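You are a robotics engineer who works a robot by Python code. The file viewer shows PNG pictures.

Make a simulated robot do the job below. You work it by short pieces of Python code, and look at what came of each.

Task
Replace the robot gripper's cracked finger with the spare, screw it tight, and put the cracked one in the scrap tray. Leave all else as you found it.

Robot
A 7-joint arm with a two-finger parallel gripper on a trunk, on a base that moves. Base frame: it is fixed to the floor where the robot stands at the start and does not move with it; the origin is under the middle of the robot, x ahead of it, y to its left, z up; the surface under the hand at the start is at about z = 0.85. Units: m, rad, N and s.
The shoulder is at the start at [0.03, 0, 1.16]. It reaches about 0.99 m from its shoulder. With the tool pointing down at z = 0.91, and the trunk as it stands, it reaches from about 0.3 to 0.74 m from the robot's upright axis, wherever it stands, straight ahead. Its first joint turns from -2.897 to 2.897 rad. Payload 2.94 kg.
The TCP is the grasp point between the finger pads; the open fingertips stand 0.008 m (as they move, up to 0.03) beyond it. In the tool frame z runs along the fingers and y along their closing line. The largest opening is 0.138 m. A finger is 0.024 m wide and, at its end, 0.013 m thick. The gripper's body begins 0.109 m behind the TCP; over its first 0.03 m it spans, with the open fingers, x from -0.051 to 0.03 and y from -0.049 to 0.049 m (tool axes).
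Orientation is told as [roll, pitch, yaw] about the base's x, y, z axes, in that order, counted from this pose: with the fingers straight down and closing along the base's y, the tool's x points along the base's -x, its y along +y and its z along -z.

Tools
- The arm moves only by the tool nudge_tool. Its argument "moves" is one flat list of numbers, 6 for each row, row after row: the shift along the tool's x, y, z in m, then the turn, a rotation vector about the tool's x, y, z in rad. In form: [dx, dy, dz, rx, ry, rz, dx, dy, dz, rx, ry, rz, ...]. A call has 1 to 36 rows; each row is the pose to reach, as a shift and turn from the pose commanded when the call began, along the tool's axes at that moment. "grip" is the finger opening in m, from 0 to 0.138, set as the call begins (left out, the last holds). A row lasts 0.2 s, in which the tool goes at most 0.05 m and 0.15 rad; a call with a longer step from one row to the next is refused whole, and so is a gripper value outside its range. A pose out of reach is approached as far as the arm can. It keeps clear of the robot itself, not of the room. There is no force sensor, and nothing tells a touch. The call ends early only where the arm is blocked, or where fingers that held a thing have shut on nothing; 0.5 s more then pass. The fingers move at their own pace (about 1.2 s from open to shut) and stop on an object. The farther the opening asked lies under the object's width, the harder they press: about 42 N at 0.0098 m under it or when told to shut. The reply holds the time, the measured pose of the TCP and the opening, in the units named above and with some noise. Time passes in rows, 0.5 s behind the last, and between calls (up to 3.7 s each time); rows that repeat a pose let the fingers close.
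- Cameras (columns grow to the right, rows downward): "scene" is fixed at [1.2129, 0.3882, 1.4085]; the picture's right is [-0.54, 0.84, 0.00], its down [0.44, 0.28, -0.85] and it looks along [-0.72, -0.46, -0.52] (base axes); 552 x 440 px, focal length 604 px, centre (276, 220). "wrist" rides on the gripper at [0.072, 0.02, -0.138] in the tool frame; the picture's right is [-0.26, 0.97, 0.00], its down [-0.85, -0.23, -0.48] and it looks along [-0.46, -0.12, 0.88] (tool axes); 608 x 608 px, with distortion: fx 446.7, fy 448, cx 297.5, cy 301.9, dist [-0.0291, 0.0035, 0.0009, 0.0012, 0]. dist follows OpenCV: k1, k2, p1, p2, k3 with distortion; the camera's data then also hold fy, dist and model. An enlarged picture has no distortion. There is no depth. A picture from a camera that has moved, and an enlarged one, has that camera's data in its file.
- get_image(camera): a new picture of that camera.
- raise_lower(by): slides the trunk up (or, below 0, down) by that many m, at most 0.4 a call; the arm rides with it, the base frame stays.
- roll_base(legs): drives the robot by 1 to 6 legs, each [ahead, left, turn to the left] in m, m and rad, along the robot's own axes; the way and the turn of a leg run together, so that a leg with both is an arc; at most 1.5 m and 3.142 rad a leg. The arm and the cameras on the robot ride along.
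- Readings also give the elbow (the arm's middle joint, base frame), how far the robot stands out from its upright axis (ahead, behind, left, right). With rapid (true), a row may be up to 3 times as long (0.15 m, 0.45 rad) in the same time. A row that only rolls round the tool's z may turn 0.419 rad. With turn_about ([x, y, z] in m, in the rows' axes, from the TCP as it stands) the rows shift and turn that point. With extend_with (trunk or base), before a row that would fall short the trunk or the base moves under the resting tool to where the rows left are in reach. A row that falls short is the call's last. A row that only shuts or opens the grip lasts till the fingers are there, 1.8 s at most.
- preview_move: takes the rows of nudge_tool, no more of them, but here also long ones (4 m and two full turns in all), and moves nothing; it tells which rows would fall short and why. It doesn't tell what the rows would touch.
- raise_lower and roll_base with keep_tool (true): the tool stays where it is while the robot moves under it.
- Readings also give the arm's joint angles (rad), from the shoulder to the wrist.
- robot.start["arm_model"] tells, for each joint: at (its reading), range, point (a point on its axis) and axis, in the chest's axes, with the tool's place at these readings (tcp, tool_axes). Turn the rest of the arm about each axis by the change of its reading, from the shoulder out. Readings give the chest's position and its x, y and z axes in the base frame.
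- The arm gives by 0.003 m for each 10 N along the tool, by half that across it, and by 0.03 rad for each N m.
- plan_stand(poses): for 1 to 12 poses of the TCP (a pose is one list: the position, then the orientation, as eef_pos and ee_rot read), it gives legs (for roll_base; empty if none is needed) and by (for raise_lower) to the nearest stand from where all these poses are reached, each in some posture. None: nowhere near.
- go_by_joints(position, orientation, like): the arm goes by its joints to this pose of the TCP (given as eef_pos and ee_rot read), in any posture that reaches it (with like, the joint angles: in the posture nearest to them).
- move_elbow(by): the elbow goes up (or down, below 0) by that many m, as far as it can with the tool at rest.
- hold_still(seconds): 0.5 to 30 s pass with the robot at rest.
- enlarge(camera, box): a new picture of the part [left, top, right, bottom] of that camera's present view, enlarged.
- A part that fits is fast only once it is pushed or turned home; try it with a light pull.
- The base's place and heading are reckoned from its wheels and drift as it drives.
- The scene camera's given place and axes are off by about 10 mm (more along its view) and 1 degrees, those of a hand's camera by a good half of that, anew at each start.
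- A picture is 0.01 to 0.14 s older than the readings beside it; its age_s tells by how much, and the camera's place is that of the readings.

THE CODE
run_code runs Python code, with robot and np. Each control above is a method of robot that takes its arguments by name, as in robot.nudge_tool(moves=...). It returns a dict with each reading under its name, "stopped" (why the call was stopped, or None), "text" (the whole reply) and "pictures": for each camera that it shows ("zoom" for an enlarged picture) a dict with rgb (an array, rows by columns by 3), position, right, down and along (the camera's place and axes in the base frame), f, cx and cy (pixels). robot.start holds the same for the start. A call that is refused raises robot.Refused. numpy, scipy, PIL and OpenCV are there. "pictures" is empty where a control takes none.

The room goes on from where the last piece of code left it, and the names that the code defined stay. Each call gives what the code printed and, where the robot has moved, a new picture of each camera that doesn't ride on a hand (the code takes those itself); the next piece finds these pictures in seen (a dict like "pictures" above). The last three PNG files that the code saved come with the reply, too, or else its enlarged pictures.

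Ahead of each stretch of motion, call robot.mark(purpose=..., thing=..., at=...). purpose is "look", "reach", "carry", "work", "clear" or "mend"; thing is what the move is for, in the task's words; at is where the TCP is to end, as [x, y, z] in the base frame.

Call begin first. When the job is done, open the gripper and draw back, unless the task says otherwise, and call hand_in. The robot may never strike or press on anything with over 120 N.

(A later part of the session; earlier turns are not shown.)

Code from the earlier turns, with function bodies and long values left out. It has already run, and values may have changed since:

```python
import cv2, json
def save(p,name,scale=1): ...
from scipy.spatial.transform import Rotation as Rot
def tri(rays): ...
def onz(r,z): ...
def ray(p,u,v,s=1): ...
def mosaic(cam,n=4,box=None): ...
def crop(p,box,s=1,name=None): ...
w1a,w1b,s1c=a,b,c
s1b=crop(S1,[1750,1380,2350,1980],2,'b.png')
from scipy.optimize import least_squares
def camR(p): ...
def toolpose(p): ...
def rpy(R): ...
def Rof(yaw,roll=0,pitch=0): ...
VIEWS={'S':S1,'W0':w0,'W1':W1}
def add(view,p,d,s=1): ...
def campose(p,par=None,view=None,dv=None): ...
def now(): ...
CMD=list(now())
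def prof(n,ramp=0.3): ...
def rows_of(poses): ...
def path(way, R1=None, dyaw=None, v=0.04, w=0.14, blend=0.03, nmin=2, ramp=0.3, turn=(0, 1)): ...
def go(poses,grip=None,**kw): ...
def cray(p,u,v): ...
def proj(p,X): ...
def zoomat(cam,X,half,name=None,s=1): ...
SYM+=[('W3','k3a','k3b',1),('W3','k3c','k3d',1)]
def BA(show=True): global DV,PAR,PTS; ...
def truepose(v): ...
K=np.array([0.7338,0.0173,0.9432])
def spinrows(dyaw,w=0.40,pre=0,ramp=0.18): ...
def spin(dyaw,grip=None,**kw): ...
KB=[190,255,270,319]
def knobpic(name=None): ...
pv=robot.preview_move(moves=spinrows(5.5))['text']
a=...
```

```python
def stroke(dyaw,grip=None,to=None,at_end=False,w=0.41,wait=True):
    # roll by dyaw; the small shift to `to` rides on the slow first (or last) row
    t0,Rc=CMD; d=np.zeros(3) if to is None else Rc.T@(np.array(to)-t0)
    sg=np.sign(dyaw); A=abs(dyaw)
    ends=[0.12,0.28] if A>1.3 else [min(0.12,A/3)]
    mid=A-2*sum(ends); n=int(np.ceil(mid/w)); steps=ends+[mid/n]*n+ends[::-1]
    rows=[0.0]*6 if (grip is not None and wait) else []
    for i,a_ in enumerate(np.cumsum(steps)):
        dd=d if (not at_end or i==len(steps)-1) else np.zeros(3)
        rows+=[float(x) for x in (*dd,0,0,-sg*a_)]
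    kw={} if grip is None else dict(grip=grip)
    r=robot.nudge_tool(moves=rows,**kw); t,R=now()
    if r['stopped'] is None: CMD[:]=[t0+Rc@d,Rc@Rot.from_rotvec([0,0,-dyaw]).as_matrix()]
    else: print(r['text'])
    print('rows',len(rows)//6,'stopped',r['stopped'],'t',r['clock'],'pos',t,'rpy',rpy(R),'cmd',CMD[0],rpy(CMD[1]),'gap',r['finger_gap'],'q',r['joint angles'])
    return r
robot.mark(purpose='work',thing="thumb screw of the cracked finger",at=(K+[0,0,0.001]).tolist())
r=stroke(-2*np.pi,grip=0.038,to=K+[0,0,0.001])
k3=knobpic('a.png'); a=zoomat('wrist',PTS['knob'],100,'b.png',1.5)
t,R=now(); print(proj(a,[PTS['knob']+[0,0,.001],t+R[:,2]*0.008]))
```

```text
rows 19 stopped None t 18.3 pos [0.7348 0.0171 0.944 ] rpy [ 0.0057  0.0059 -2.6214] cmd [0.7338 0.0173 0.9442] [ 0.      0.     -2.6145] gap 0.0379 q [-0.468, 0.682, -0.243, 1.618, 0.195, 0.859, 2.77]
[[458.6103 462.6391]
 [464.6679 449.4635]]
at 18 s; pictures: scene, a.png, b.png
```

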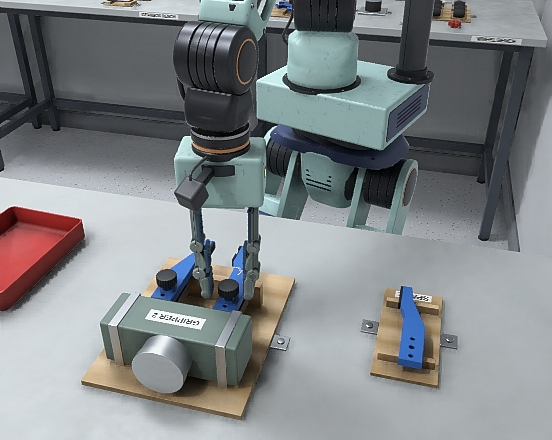

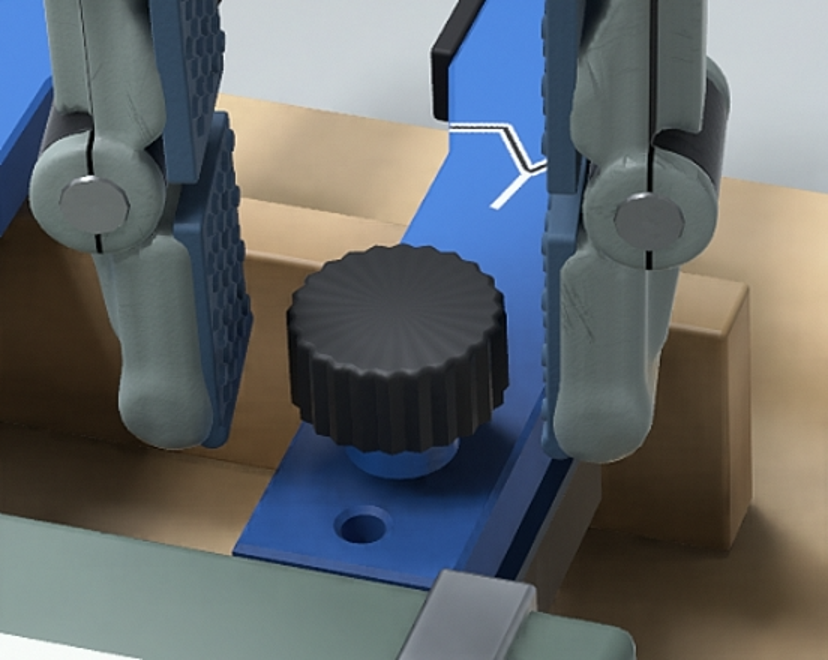

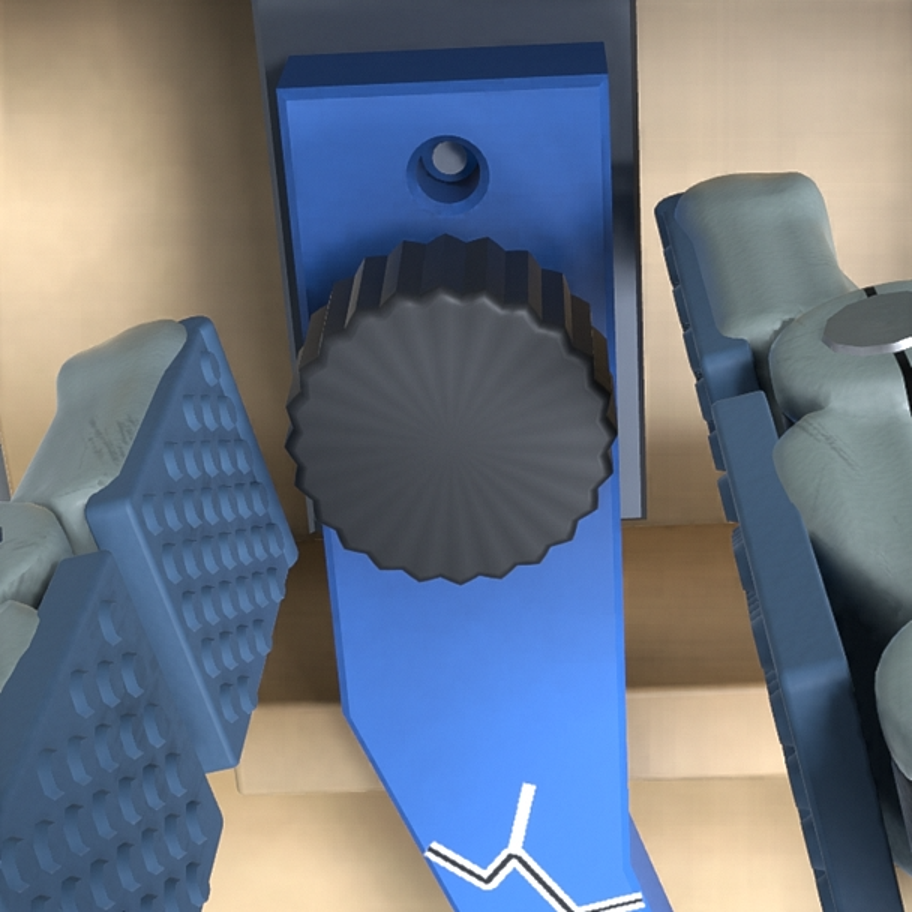

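```python
robot.mark(purpose='work',thing="thumb screw of the cracked finger",at=(K+[0,0,0.005]).tolist())
r=stroke(2*np.pi,grip=0.015,to=K+[0,0,0.005],at_end=True)
k4=knobpic('a.png')
```

```text
rows 19 stopped None t 22.9 pos [0.7337 0.0172 0.945 ] rpy [ 0.0003  0.0036 -2.6151] cmd [0.7338 0.0173 0.9482] [ 0.      0.     -2.6145] gap 0.025 q [0.412, 1.014, 1.121, 1.614, -0.981, 1.164, -2.719]
at 23 s; pictures: scene, a.png
```

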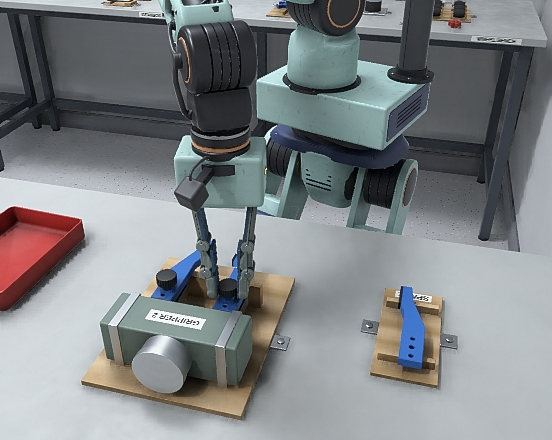

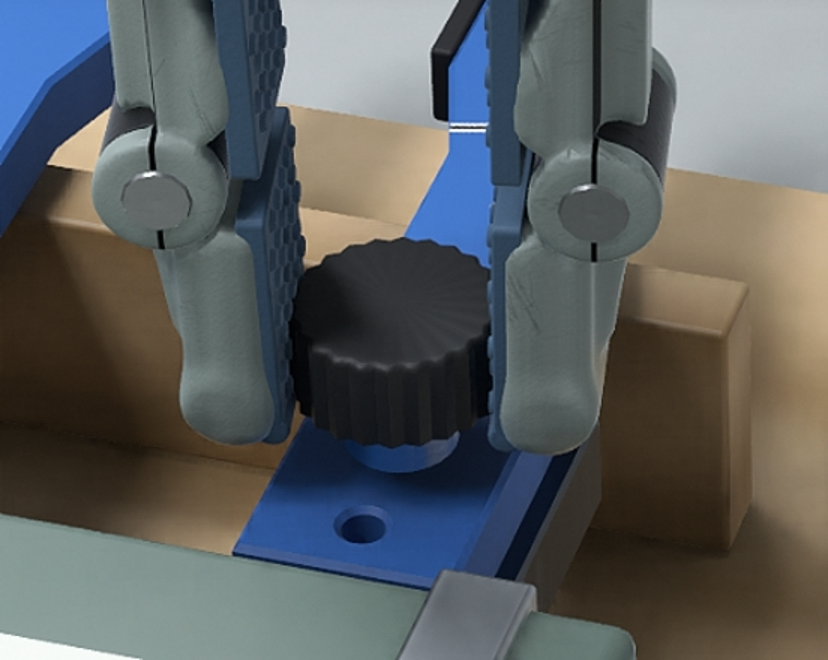

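```python
robot.mark(purpose='work',thing="thumb screw of the cracked finger",at=(K+[0,0,0.006]).tolist())
r=stroke(-2*np.pi,grip=0.038,to=K+[0,0,0.002])
if r['stopped'] is None:
    r=stroke(2*np.pi,grip=0.015,to=K+[0,0,0.006],at_end=True)
k5=knobpic('a.png')
```

```text
rows 19 stopped None t 27.9 pos [0.7332 0.0149 0.9456] rpy [ 0.003   0.0014 -2.6184] cmd [0.7338 0.0173 0.9452] [ 0.      0.     -2.6145] gap 0.038 q [-0.466, 0.682, -0.244, 1.614, 0.199, 0.864, 2.765]
rows 19 stopped None t 32.5 pos [0.7327 0.0169 0.9459] rpy [-0.0013  0.0039 -2.615 ] cmd [0.7338 0.0173 0.9492] [ 0.      0.     -2.6145] gap 0.0251 q [0.41, 1.005, 1.115, 1.618, -0.974, 1.159, -2.723]
at 32 s; pictures: scene, a.png
```

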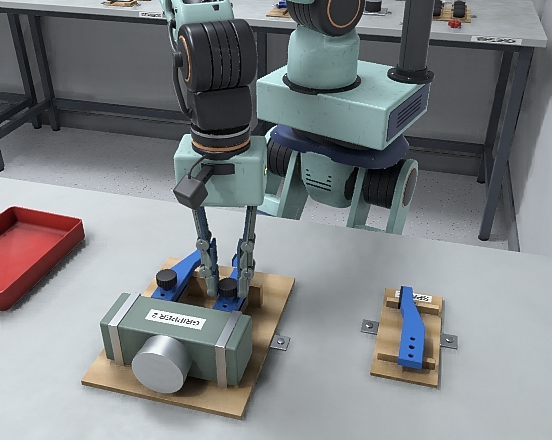

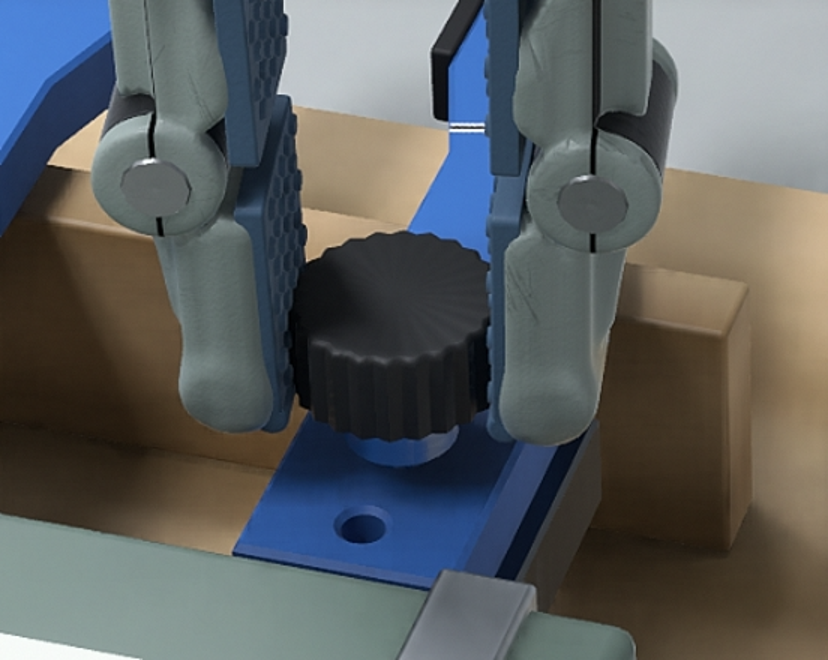

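```python
robot.mark(purpose='work',thing="thumb screw of the cracked finger",at=(K+[0,0,0.007]).tolist())
r=stroke(-2*np.pi,grip=0.038,to=K+[0,0.0006,0.0027])
if r['stopped'] is None:
    r=stroke(2*np.pi,grip=0.015,to=K+[0,0,0.007],at_end=True)
k6=knobpic('a.png')
```

```text
rows 19 stopped None t 37.1 pos [0.7344 0.0174 0.947 ] rpy [ 0.0059 -0.0012 -2.6216] cmd [0.7338 0.0179 0.9459] [ 0.      0.     -2.6145] gap 0.0379 q [-0.461, 0.682, -0.234, 1.609, 0.185, 0.867, 2.78]
rows 19 stopped None t 41.8 pos [0.7348 0.0173 0.9479] rpy [-0.0026  0.002  -2.619 ] cmd [0.7338 0.0173 0.9502] [ 0.      0.     -2.6145] gap 0.0254 q [0.412, 1.014, 1.126, 1.607, -0.977, 1.173, -2.723]
at 42 s; pictures: scene, a.png
```

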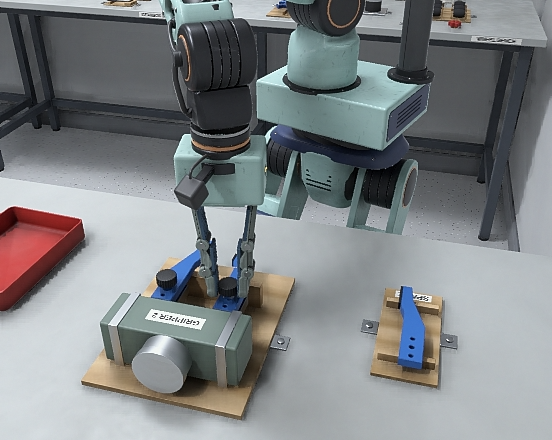

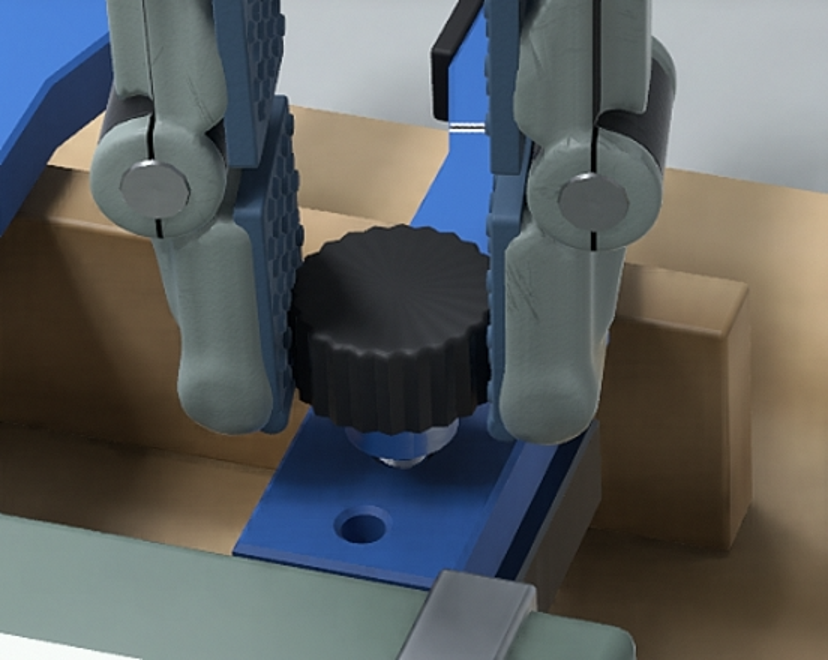

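```python
robot.mark(purpose='work',thing="thumb screw of the cracked finger",at=(K+[0,0,0.008]).tolist())
r=stroke(-2*np.pi,grip=0.038,to=K+[0,0.0006,0.0038])
if r['stopped'] is None:
    r=stroke(2*np.pi,grip=0.015,to=K+[0,0,0.008],at_end=True)
k7=knobpic('a.png')
```

```text
rows 19 stopped None t 46.3 pos [0.7343 0.0179 0.9468] rpy [ 0.0009  0.0046 -2.6228] cmd [0.7338 0.0179 0.947 ] [ 0.      0.     -2.6145] gap 0.0378 q [-0.459, 0.681, -0.232, 1.611, 0.192, 0.867, 2.775]
rows 19 stopped None t 51.0 pos [0.7337 0.0158 0.9528] rpy [ 0.003   0.0043 -2.6218] cmd [0.7338 0.0173 0.9512] [ 0.      0.     -2.6145] gap 0.0251 q [0.421, 1.018, 1.141, 1.611, -0.991, 1.182, -2.712]
at 51 s; pictures: scene, a.png
```

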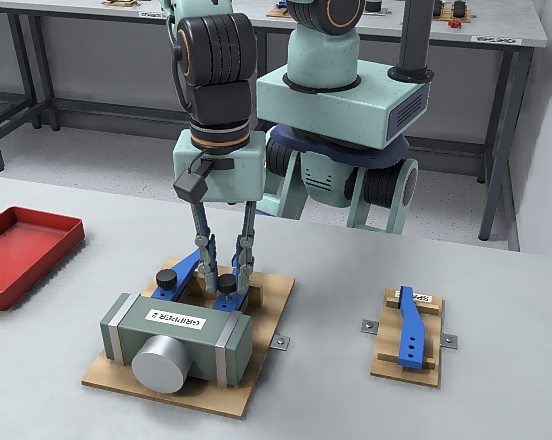

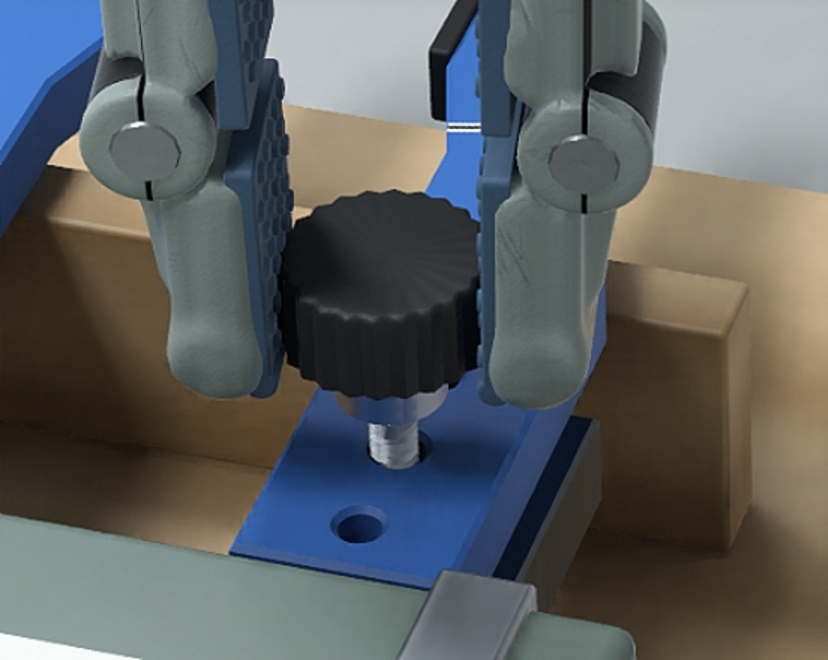

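```python
YG=np.arctan2(*(PTS['c_hb']-PTS['c_hf'])[[1,0]]); YS=np.arctan2(*(PTS['h_back']-PTS['h_front'])[[1,0]]); print(YG,YS,np.arctan2(*(PTS['knob']-PTS['knob2'])[[1,0]])-np.pi/2)
H=PTS['h_mid'].copy()
robot.mark(purpose='carry',thing="thumb screw",at=[H[0],H[1],0.950])
ps=path([K+[-0.0005,0.0009,0.011],K+[-0.0005,0.0009,0.052],[H[0],H[1],0.985],[H[0],H[1],0.950]],Rof(YS+np.pi),v=0.035,blend=0.025,ramp=0.4,turn=(0.15,0.9))
print(np.array([p[0] for p in ps]))
pv=robot.preview_move(moves=rows_of(ps))['text']; print(pv)
if 'every row' in pv:
    r=go(ps)
    W4=mosaic('wrist'); w4a=crop(W4,[500,500,1800,1900],1,'a.png'); s4=zoomat('scene',H+[0,0,0.045],80,'b.png',2.2); k8=knobpic('c.png')
```

```text
0.3068626366373935 0.3027902717835615 0.3126282366059068
[[0.7334 0.018  0.9567]
 [0.7333 0.0182 0.973 ]
 [0.7296 0.0297 0.9927]
 [0.7198 0.0594 0.9933]
 [0.7092 0.092  0.9918]
 [0.6985 0.1248 0.9903]
 [0.6878 0.1575 0.9887]
 [0.6771 0.1901 0.9872]
 [0.6674 0.22   0.9856]
 [0.6615 0.238  0.9718]
 [0.6613 0.2385 0.9556]
 [0.6613 0.2385 0.95  ]]
every row is in reach
rows 12 stopped None t 53.9 pos [0.6605 0.2392 0.9497] rpy [ 0.0022  0.0085 -2.8386] err [-0.7871  0.689  -0.348 ] gap 0.0251 q [-0.105, 1.052, 1.063, 1.424, -0.951, 1.215, -2.166] chest [0.1874, -0.1378, 1.159]
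at 54 s; pictures: scene, a.png, b.png, c.png
```

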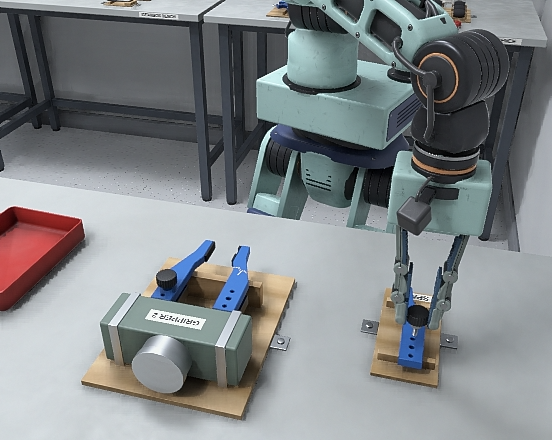

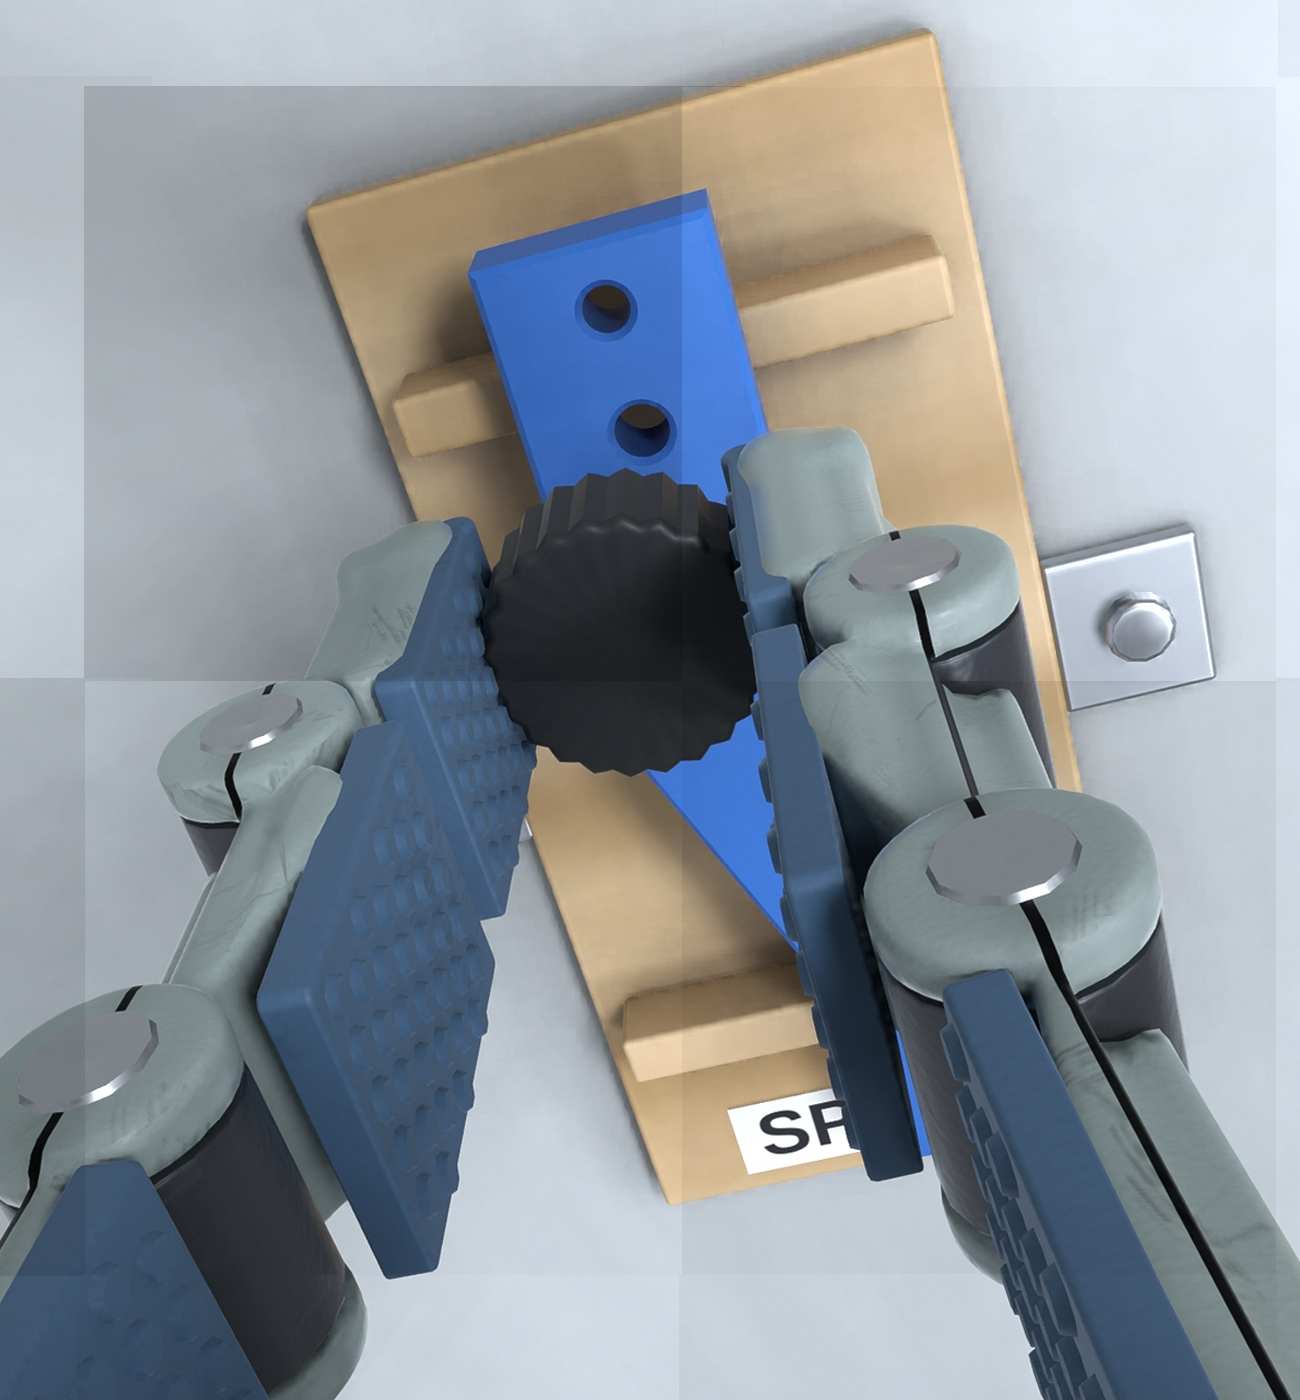

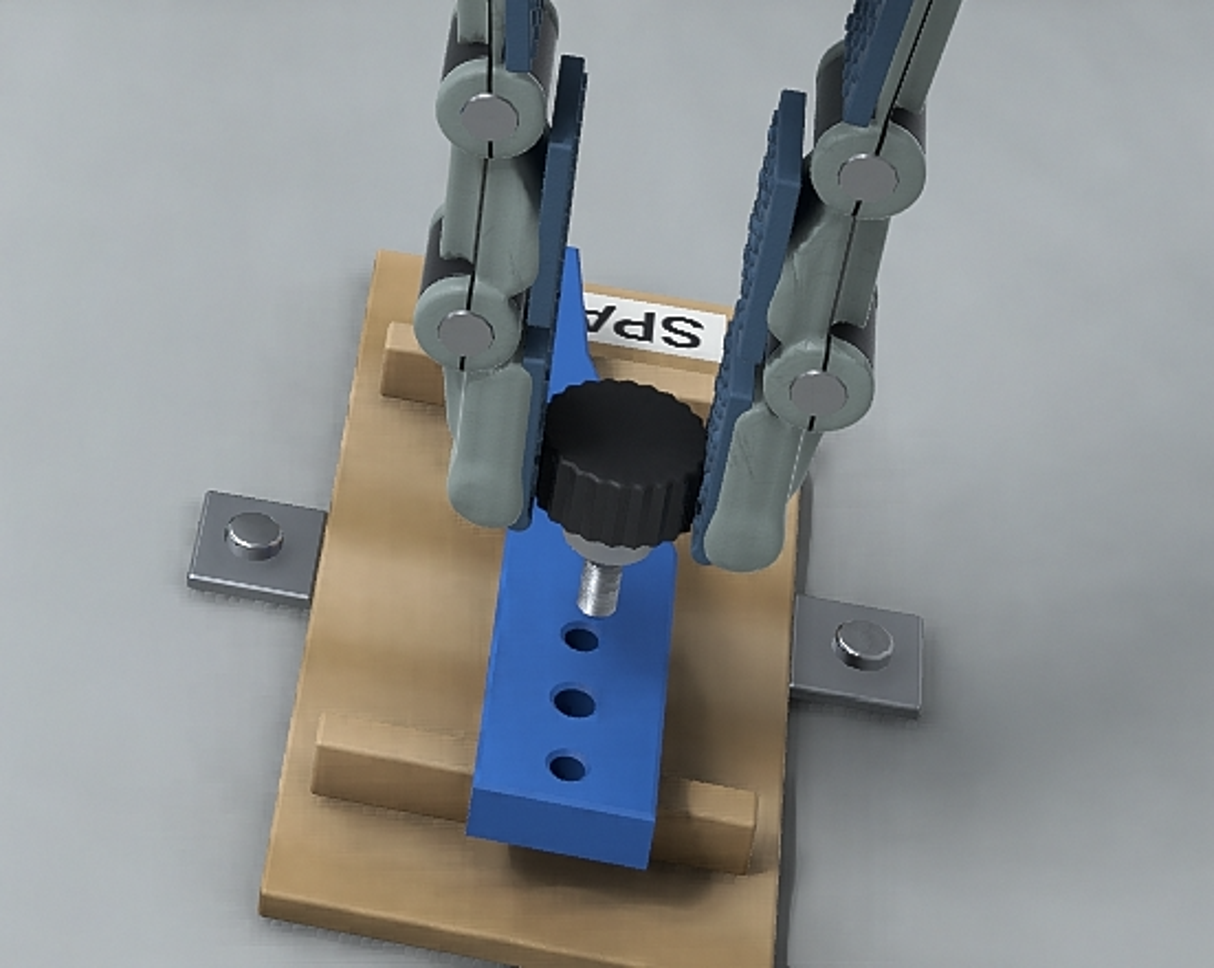

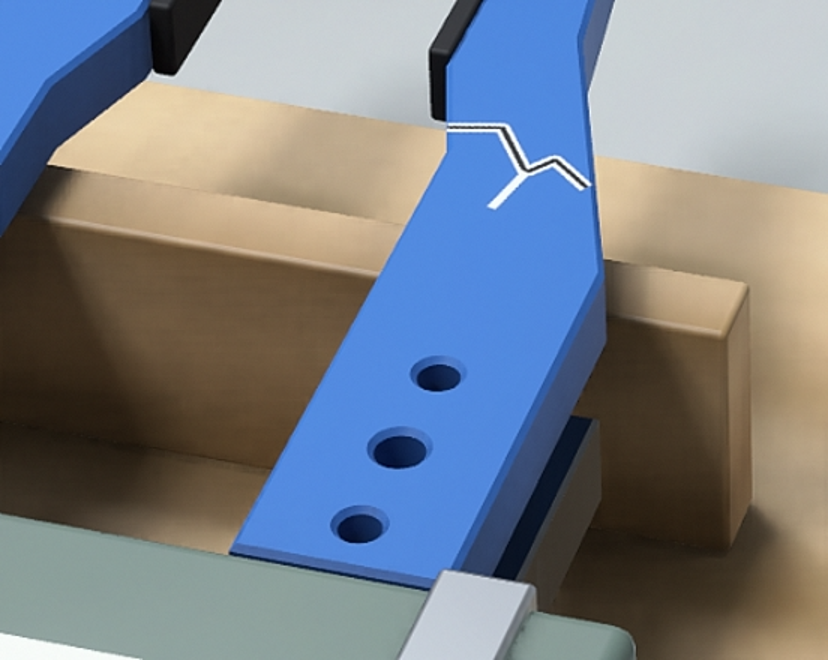

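```python
VIEWS['W4']=W4
add('W4',w4a,{'h_back':(606,310),'h_mid':(642.5,432),'back_l':(710,209),'back_r':(469,274),'bolt_l':(1141,629),'SL2':(749,1174),'SL3':(727,1109),'k4a':(251,722),'k4b':(904,565),'k4c':(89,1063),'k4d':(1004,858),'kn4':(625,651),'R_fr':(309,214),'R_fl':(935,38),'R_nr':(668,1203)})
add('S',s4,{'k4a':(819,394),'k4b':(466,333),'k4c':(868,178),'k4d':(490,116),'kn4':(624,432)})
add('S',s1b,{'R_fr':(874,1097),'R_fl':(204,963),'R_nr':(924,210)})
add('W1',w1b,{'R_fl':(458,994),'R_nr':(541,69)})
SYM+=[('W4','k4a','k4b',1),('W4','k4c','k4d',1)]
BA(['knob','c_hb','c_hf','h_mid','h_front','h_back','kn4'])
t,R=truepose('W4'); print(t,rpy(R),'knob in tool',R.T@(PTS['kn4']-t))
print('offset',(PTS['kn4']-PTS['h_mid'])*1000)
for L in (0.035,0.036,0.037): print(L,proj(s4,[PTS['kn4']-[0,0,L]]))
s4b=zoomat('scene',H+[0,0,0.03],42,'b.png',2.2)
print(proj(s4b,[PTS['kn4'],PTS['kn4']-[0,0,0.036],PTS['h_mid'],PTS['h_mid']+[0,0,0.018]]))
```

```text
par [-0.0069  0.0001  0.0025 -0.0134 -0.0017 -0.0044 -0.0034  0.0039 -0.      0.0021  0.0062 -0.0018 -0.0036  0.0009  0.0008] 
sd  [0.0013 0.0011 0.0009 0.001  0.0014 0.0009 0.0003 0.0002 0.0002 0.0009 0.001  0.0011 0.001  0.0012 0.0016]
rms 0.7221577911434837 [(('W1', 'B_bolt'), array([ 2.8, -0.6])), (('W2', 'knob2'), array([2.9, 3.2])), (('W2', 'st1_nr'), array([-2.8, -0.7]))]
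{'W0': array([-0.07,  0.02,  0.55, -1.3 , -0.62, -0.04]), 'W1': array([ 0.18,  0.67, -0.28,  1.09,  0.76, -1.23]), 'W2': array([-0.21,  0.19, -0.72, -0.19,  0.23,  1.11]), 'W3': array([ 0.68, -0.77,  0.19, -0.41, -0.27,  0.36]), 'W4': array([-0.51, -0.15,  0.2 ,  0.54, -0.1 , -0.18])}
c_hb [0.7484 0.0218 0.9145] [0.0004 0.0004 0.0006]
c_hf [0.7195 0.0126 0.9145] [0.0006 0.0005 0.0006]
h_back [0.6763 0.2432 0.8873] [0.0004 0.0005 0.0006]
h_front [0.6475 0.2341 0.8873] [0.0005 0.0005 0.0006]
h_mid [0.6619 0.2386 0.8872] [0.0004 0.0005 0.0006]
kn4 [0.6603 0.2391 0.9426] [0.0005 0.0005 0.0007]
knob [0.7339 0.0172 0.935 ] [0.0004 0.0004 0.0005]
[0.66   0.239  0.9498] [ 0.0017  0.0087 -2.8388] knob in tool [0.0002 0.     0.0072]
offset [-1.6478  0.4222 55.4   ]
0.035 [[597.2153 600.7601]]
0.036 [[596.4225 605.4594]]
0.037 [[595.6309 610.1518]]
[[671.3156 254.4745]
 [615.5505 585.0333]
 [574.5935 765.779 ]
 [601.2028 607.2246]]
at 54 s; pictures: b.png
```

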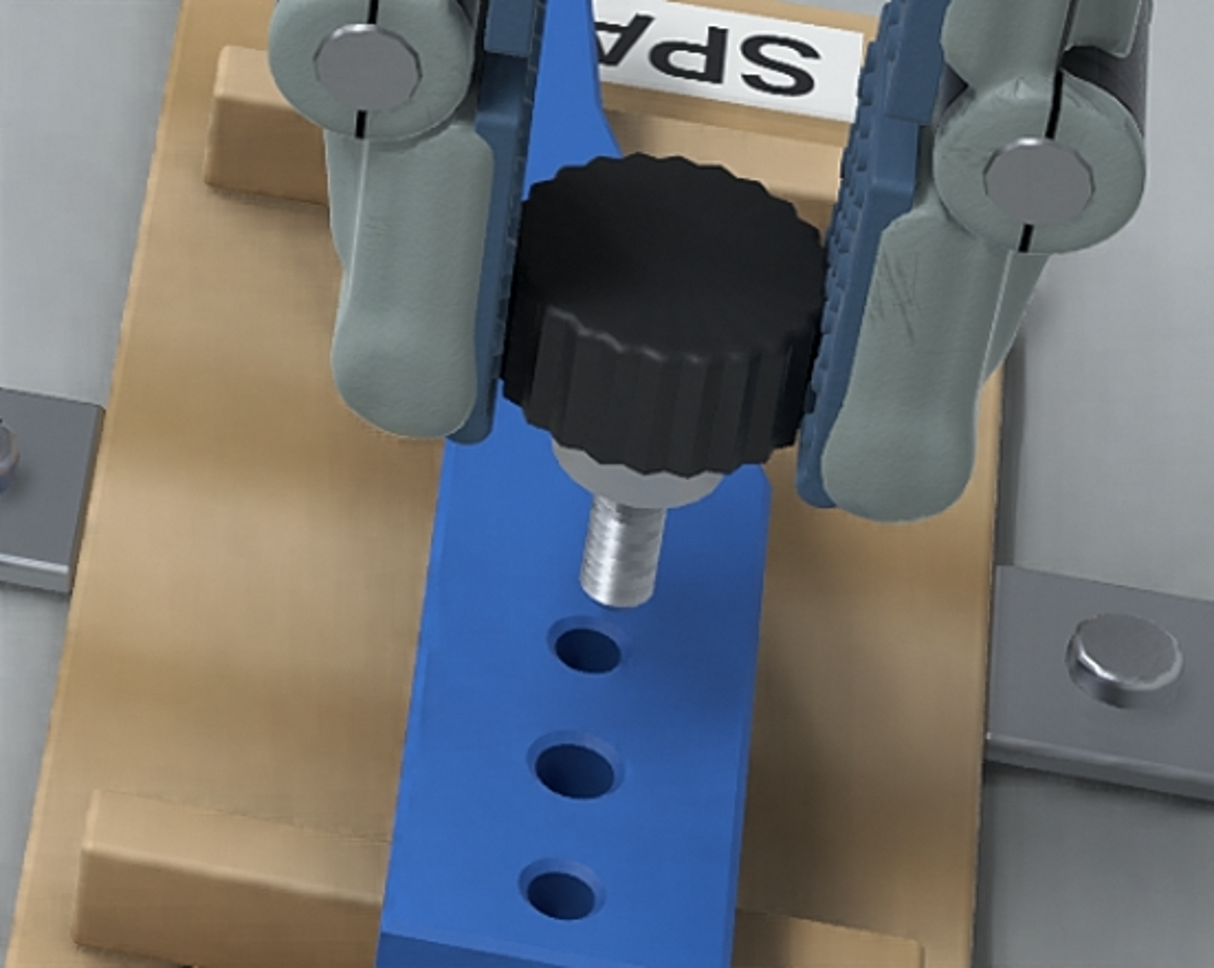

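```python
CMD[0]=truepose('W4')[0]; H=PTS['h_mid'].copy()
tgt=CMD[0]+[0.0018,-0.0005,-0.0168]
robot.mark(purpose='carry',thing="thumb screw",at=[tgt[0],tgt[1],0.9148])
r=go(path([tgt],v=0.009))
s5=zoomat('scene',H+[0,0,0.02],42,'b.png',2.2); w5=zoomat('wrist',H+[0,0,0.01],165,'a.png',2)
print(proj(s5,[PTS['h_mid'],PTS['h_mid']+[0,0,0.0026],PTS['h_mid']+[0,0,0.0386]]))
def pnp(p,d):
    def res(x):
        o,R=campose(p,dv=x); out=[]
        for k,(u,v) in d.items():
            c=R.T@(PTS[k]-o); out+=[(c[0]/c[2]-(u-p['cx'])/p['f'])/0.0006,(c[1]/c[2]-(v-p['cy'])/p['f'])/0.0006]
        return np.r_[out,x/np.array([.0006]*3+[.001]*3)]
    s=least_squares(res,np.zeros(6),x_scale=0.001,loss='soft_l1',f_scale=2); x=s.x; t,R=toolpose(p); p['dv']=x
    print('pnp dv',x*1000,'res',np.round(s.fun[:-6],1))
    return t+x[:3],Rot.from_rotvec(x[3:]).as_matrix()@R
def cray(p,u,v):
    o,R=campose(p,dv=p.get('dv')); d=R@[(u-p['cx'])/p['f'],(v-p['cy'])/p['f'],1]; return o,d/np.linalg.norm(d)
def proj(p,X):
    o,R=campose(p,dv=p.get('dv')); c=(np.atleast_2d(X)-o)@R; return np.c_[c[:,0]/c[:,2]*p['f']+p['cx'],c[:,1]/c[:,2]*p['f']+p['cy']]
```

```text
rows 2 stopped None t 54.7 pos [0.6632 0.2394 0.9332] rpy [ 0.0027  0.0067 -2.8403] err [1.391  0.8386 0.1199] gap 0.0251 q [-0.113, 1.077, 1.042, 1.419, -0.965, 1.19, -2.166] chest [0.1874, -0.1378, 1.159]
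[[589.1135 664.799 ]
 [592.9139 642.1536]
 [647.0547 319.5498]]
at 55 s; pictures: scene, b.png, a.png
```

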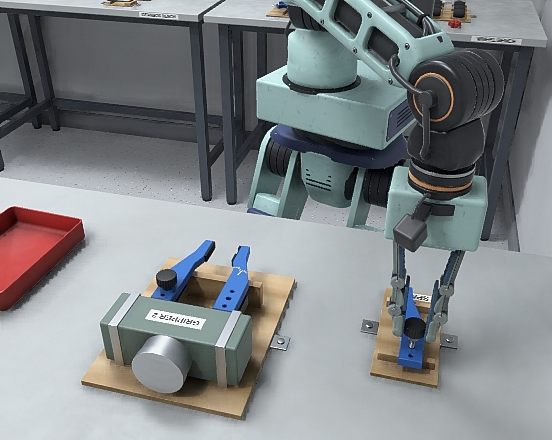

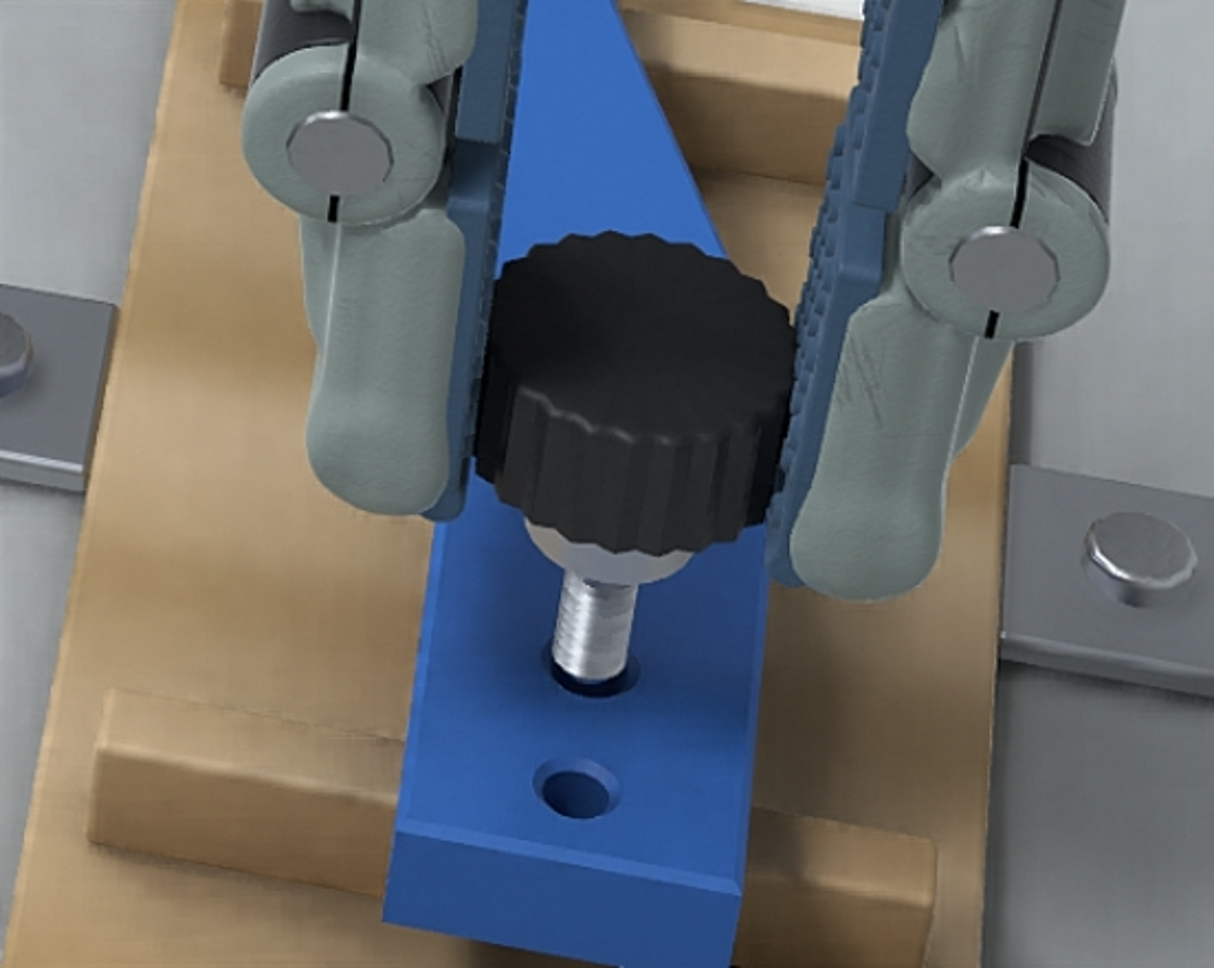

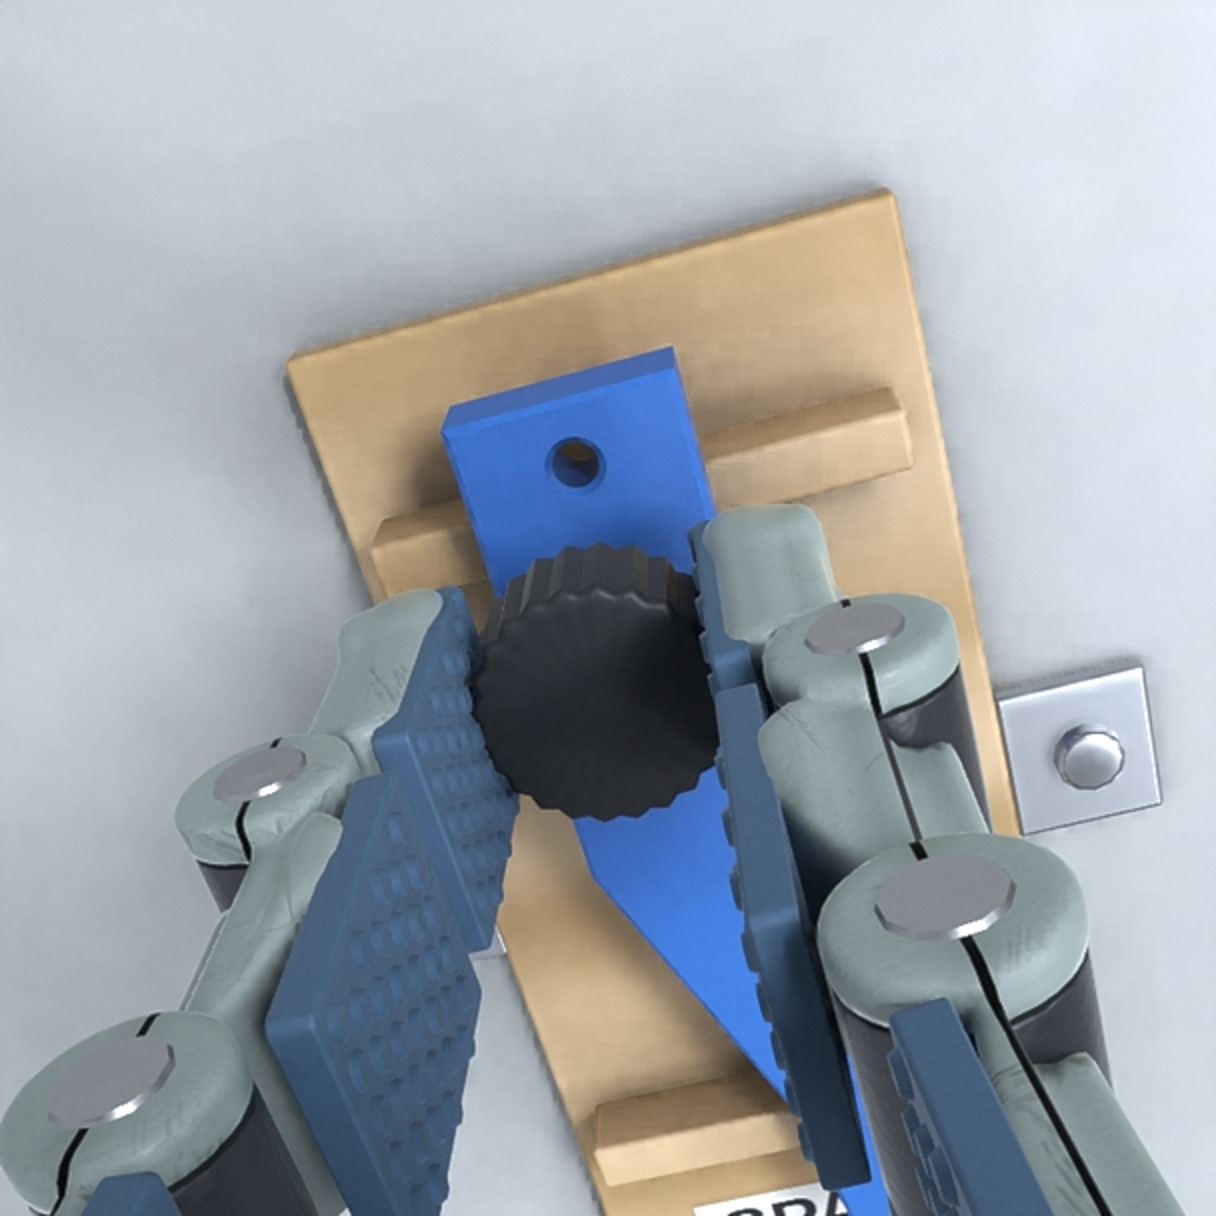

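```python
t,R=pnp(w5,{'h_back':(576,465),'back_l':(678,368),'back_r':(442,432),'bolt_l':(1092,761),'R_fr':(289,365),'R_fl':(895,197),'SL3':(694,1208)})
X,e=tri([cray(w5,599,704),cray(s5,643,334)]); print(X,e,t+R@[0.0002,0,0.0072],rpy(R))
print('tip-hole',(t+R@[0.0002,0,0.0432]-H)*1000,(X+R[:,2]*0.036-H)*1000)
```

```text
pnp dv [ 0.2156 -0.3119 -0.453   0.1006 -0.5693  1.1435] res [ 0.7  0.6 -2.2  0.5  0.4 -0.6  0.5 -1.  -0.5  1.   0.6 -0.4  0.1 -0.5]
[0.6646 0.2392 0.9266] [np.float64(1.6993466150745515e-05), np.float64(1.6993466150765386e-05)] [0.6637 0.2391 0.9255] [ 0.0027  0.0073 -2.8392]
tip-hole [2.009  0.4526 2.2739] [2.9791 0.5784 3.3693]
at 55 s; pictures: none, as the robot has not moved
```

```python
s5n=zoomat('scene',H+[0,0,0.02],42,None,2.2); w5n=zoomat('wrist',H+[0,0,0.01],165,None,2)
def track(p,q,u,v,h=30,sr=60):
    A=cv2.cvtColor(p['rgb'],cv2.COLOR_RGB2GRAY); B=cv2.cvtColor(q['rgb'],cv2.COLOR_RGB2GRAY); u,v=int(u),int(v)
    l,t_=max(0,u-h-sr),max(0,v-h-sr)
    m=cv2.matchTemplate(B[t_:v+h+sr,l:u+h+sr],A[v-h:v+h,u-h:u+h],cv2.TM_CCOEFF_NORMED); _,mx,_,loc=cv2.minMaxLoc(m)
    return loc[0]+l+h,loc[1]+t_+h,round(mx,2)
print(track(s5,s5n,1004,268,70),track(w5,w5n,576,465,40),now()[0],w5['cx'],w5n['cx'],w5['cy'],w5n['cy'])
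```

```text
(1004, 268, 1.0) (576, 465, 1.0) [0.6632 0.2394 0.9332] 659.2 659.2 760.0 760.0
at 55 s; pictures: 199_zoom.png, 201_zoom.png
```

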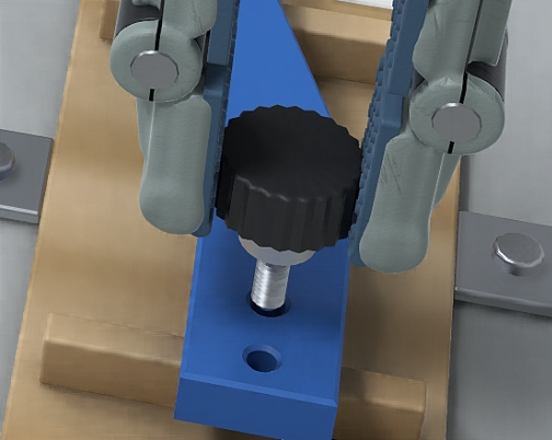

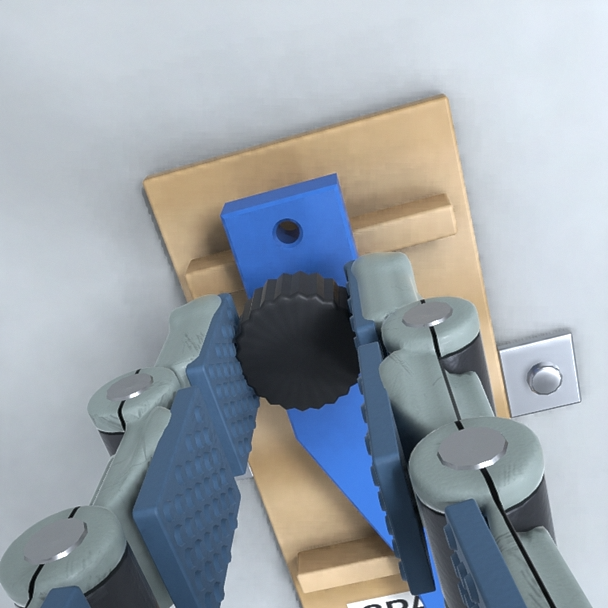

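```python
p0=CMD[0].copy(); Rc=CMD[1]
r=go([(p0+[-0.0017,-0.0005,-0.0006],Rc),(p0+[-0.002,-0.0005,-0.003],Rc),(p0+[-0.002,-0.0005,-0.007],Rc)])
s6=zoomat('scene',H+[0,0,0.02],42,'b.png',2.2); print(track(s5,s6,1004,268,70,90))
```

```text
rows 3 stopped None t 55.8 pos [0.6613 0.2369 0.9262] rpy [ 0.0016  0.0065 -2.8392] err [ 1.5199 -1.1108  0.1568] gap 0.0251 q [-0.11, 1.08, 1.035, 1.435, -0.972, 1.176, -2.157] chest [0.1873, -0.1379, 1.1589]
(978, 310, 0.96)
at 56 s; pictures: scene, b.png
```

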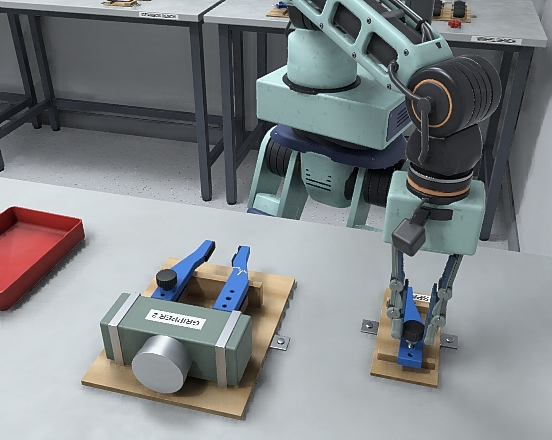

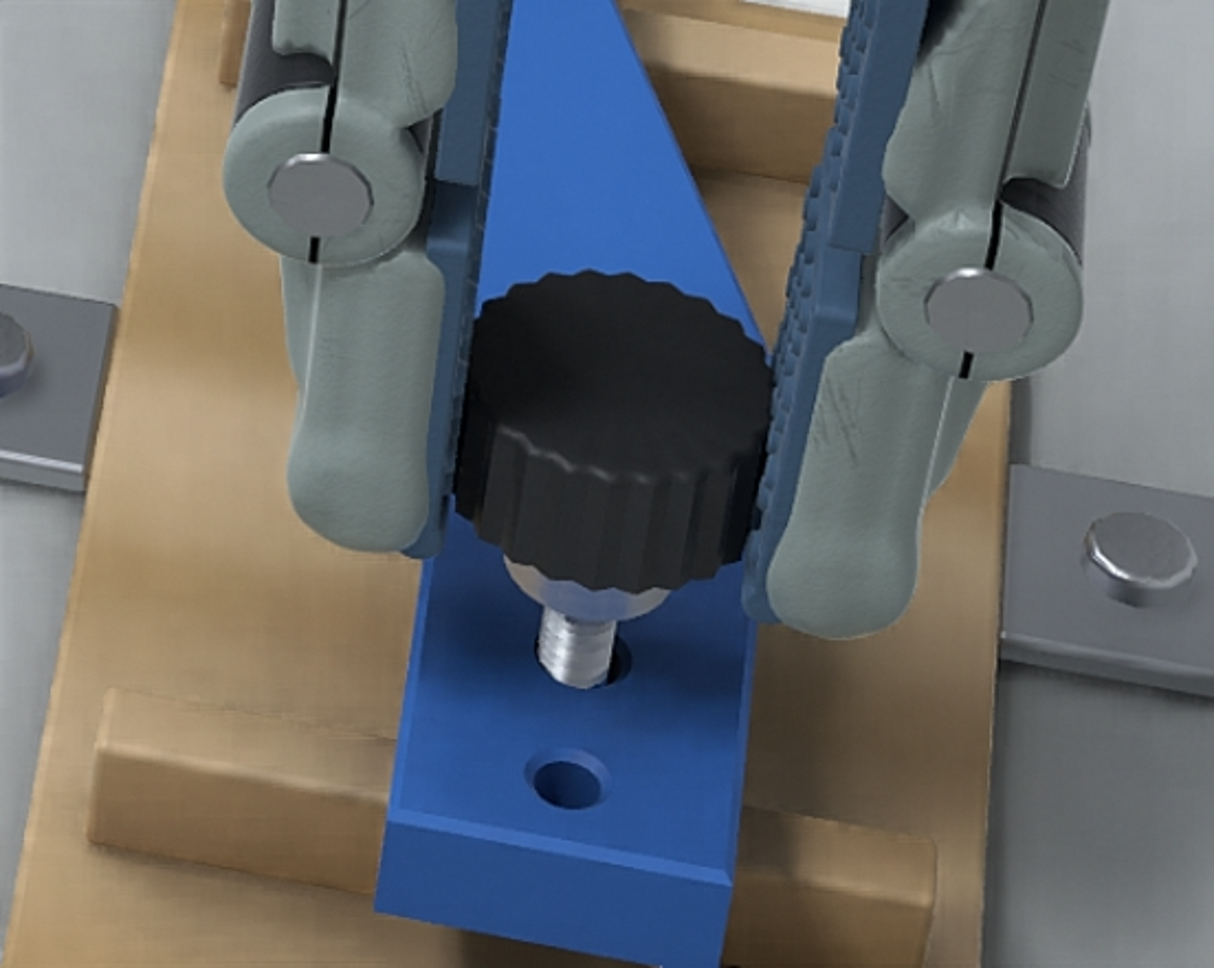

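```python
p0=CMD[0].copy()
r=go(path([p0+[0,0.0004,-0.0113]],v=0.006))
if r['stopped'] is None and abs(now()[0][2]-CMD[0][2])<0.002:
    YG=0.307; ug=np.array([np.cos(YG),np.sin(YG),0]); vg=np.array([-np.sin(YG),np.cos(YG),0])
    KN=np.array([0.7339,0.0172,0.0])
    G=KN-0.028*ug+[0,0,0.9278]
    CMD[0]=CMD[0]+[0.0013,-0.0005,0]
    p0=CMD[0].copy()
    robot.mark(purpose='clear',thing="thumb screw",at=p0.tolist())
    r=go([(p0,CMD[1])],grip=0.044)
    robot.mark(purpose='reach',thing="cracked finger",at=G.tolist())
    ps=path([[p0[0],p0[1],0.972],[G[0],G[1],0.975],G],Rof(YG+np.pi,0,-0.004),v=0.04,blend=0.025,ramp=0.4)
    print(np.array([p[0] for p in ps]))
    pv=robot.preview_move(moves=rows_of(ps))['text']; print(pv)
    if 'every row' in pv: r=go(ps)
w7=zoomat('wrist',G-[0,0,0.015],165,'a.png',2); s7=zoomat('scene',G-[0,0,0.01],50,'b.png',2); s7s=zoomat('scene',H-[0.03,0.01,0],62,'c.png',2)
```

```text
rows 2 stopped None t 56.8 pos [0.6613 0.2379 0.9206] rpy [ 0.0014  0.004  -2.8399] err [ 1.4821 -0.5415  5.8375] gap 0.0251 q [-0.119, 1.093, 1.026, 1.424, -0.976, 1.171, -2.161] chest [0.1872, -0.1392, 1.1603]
Traceback (most recent call last):
  File "code32", line 17, in <module>
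    w7=zoomat('wrist',G-[0,0,0.015],165,'a.png',2); s7=zoomat('scene',G-[0,0,0.01],50,'b.png',2); s7s=zoomat('scene',H-[0.03,0.01,0],62,'c.png',2)
                      ^
NameError: name 'G' is not defined
at 57 s; pictures: scene
```

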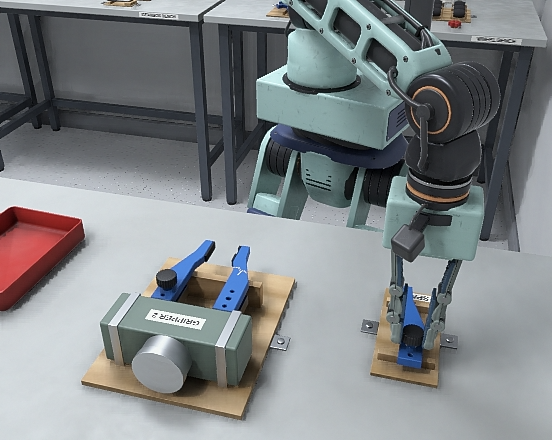

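```python
s7s=zoomat('scene',H+[0,0,0.01],42,'b.png',2.2); w7=zoomat('wrist',H+[0,0,0.01],165,'a.png',2)
```

```text
at 57 s; pictures: b.png, a.png
```

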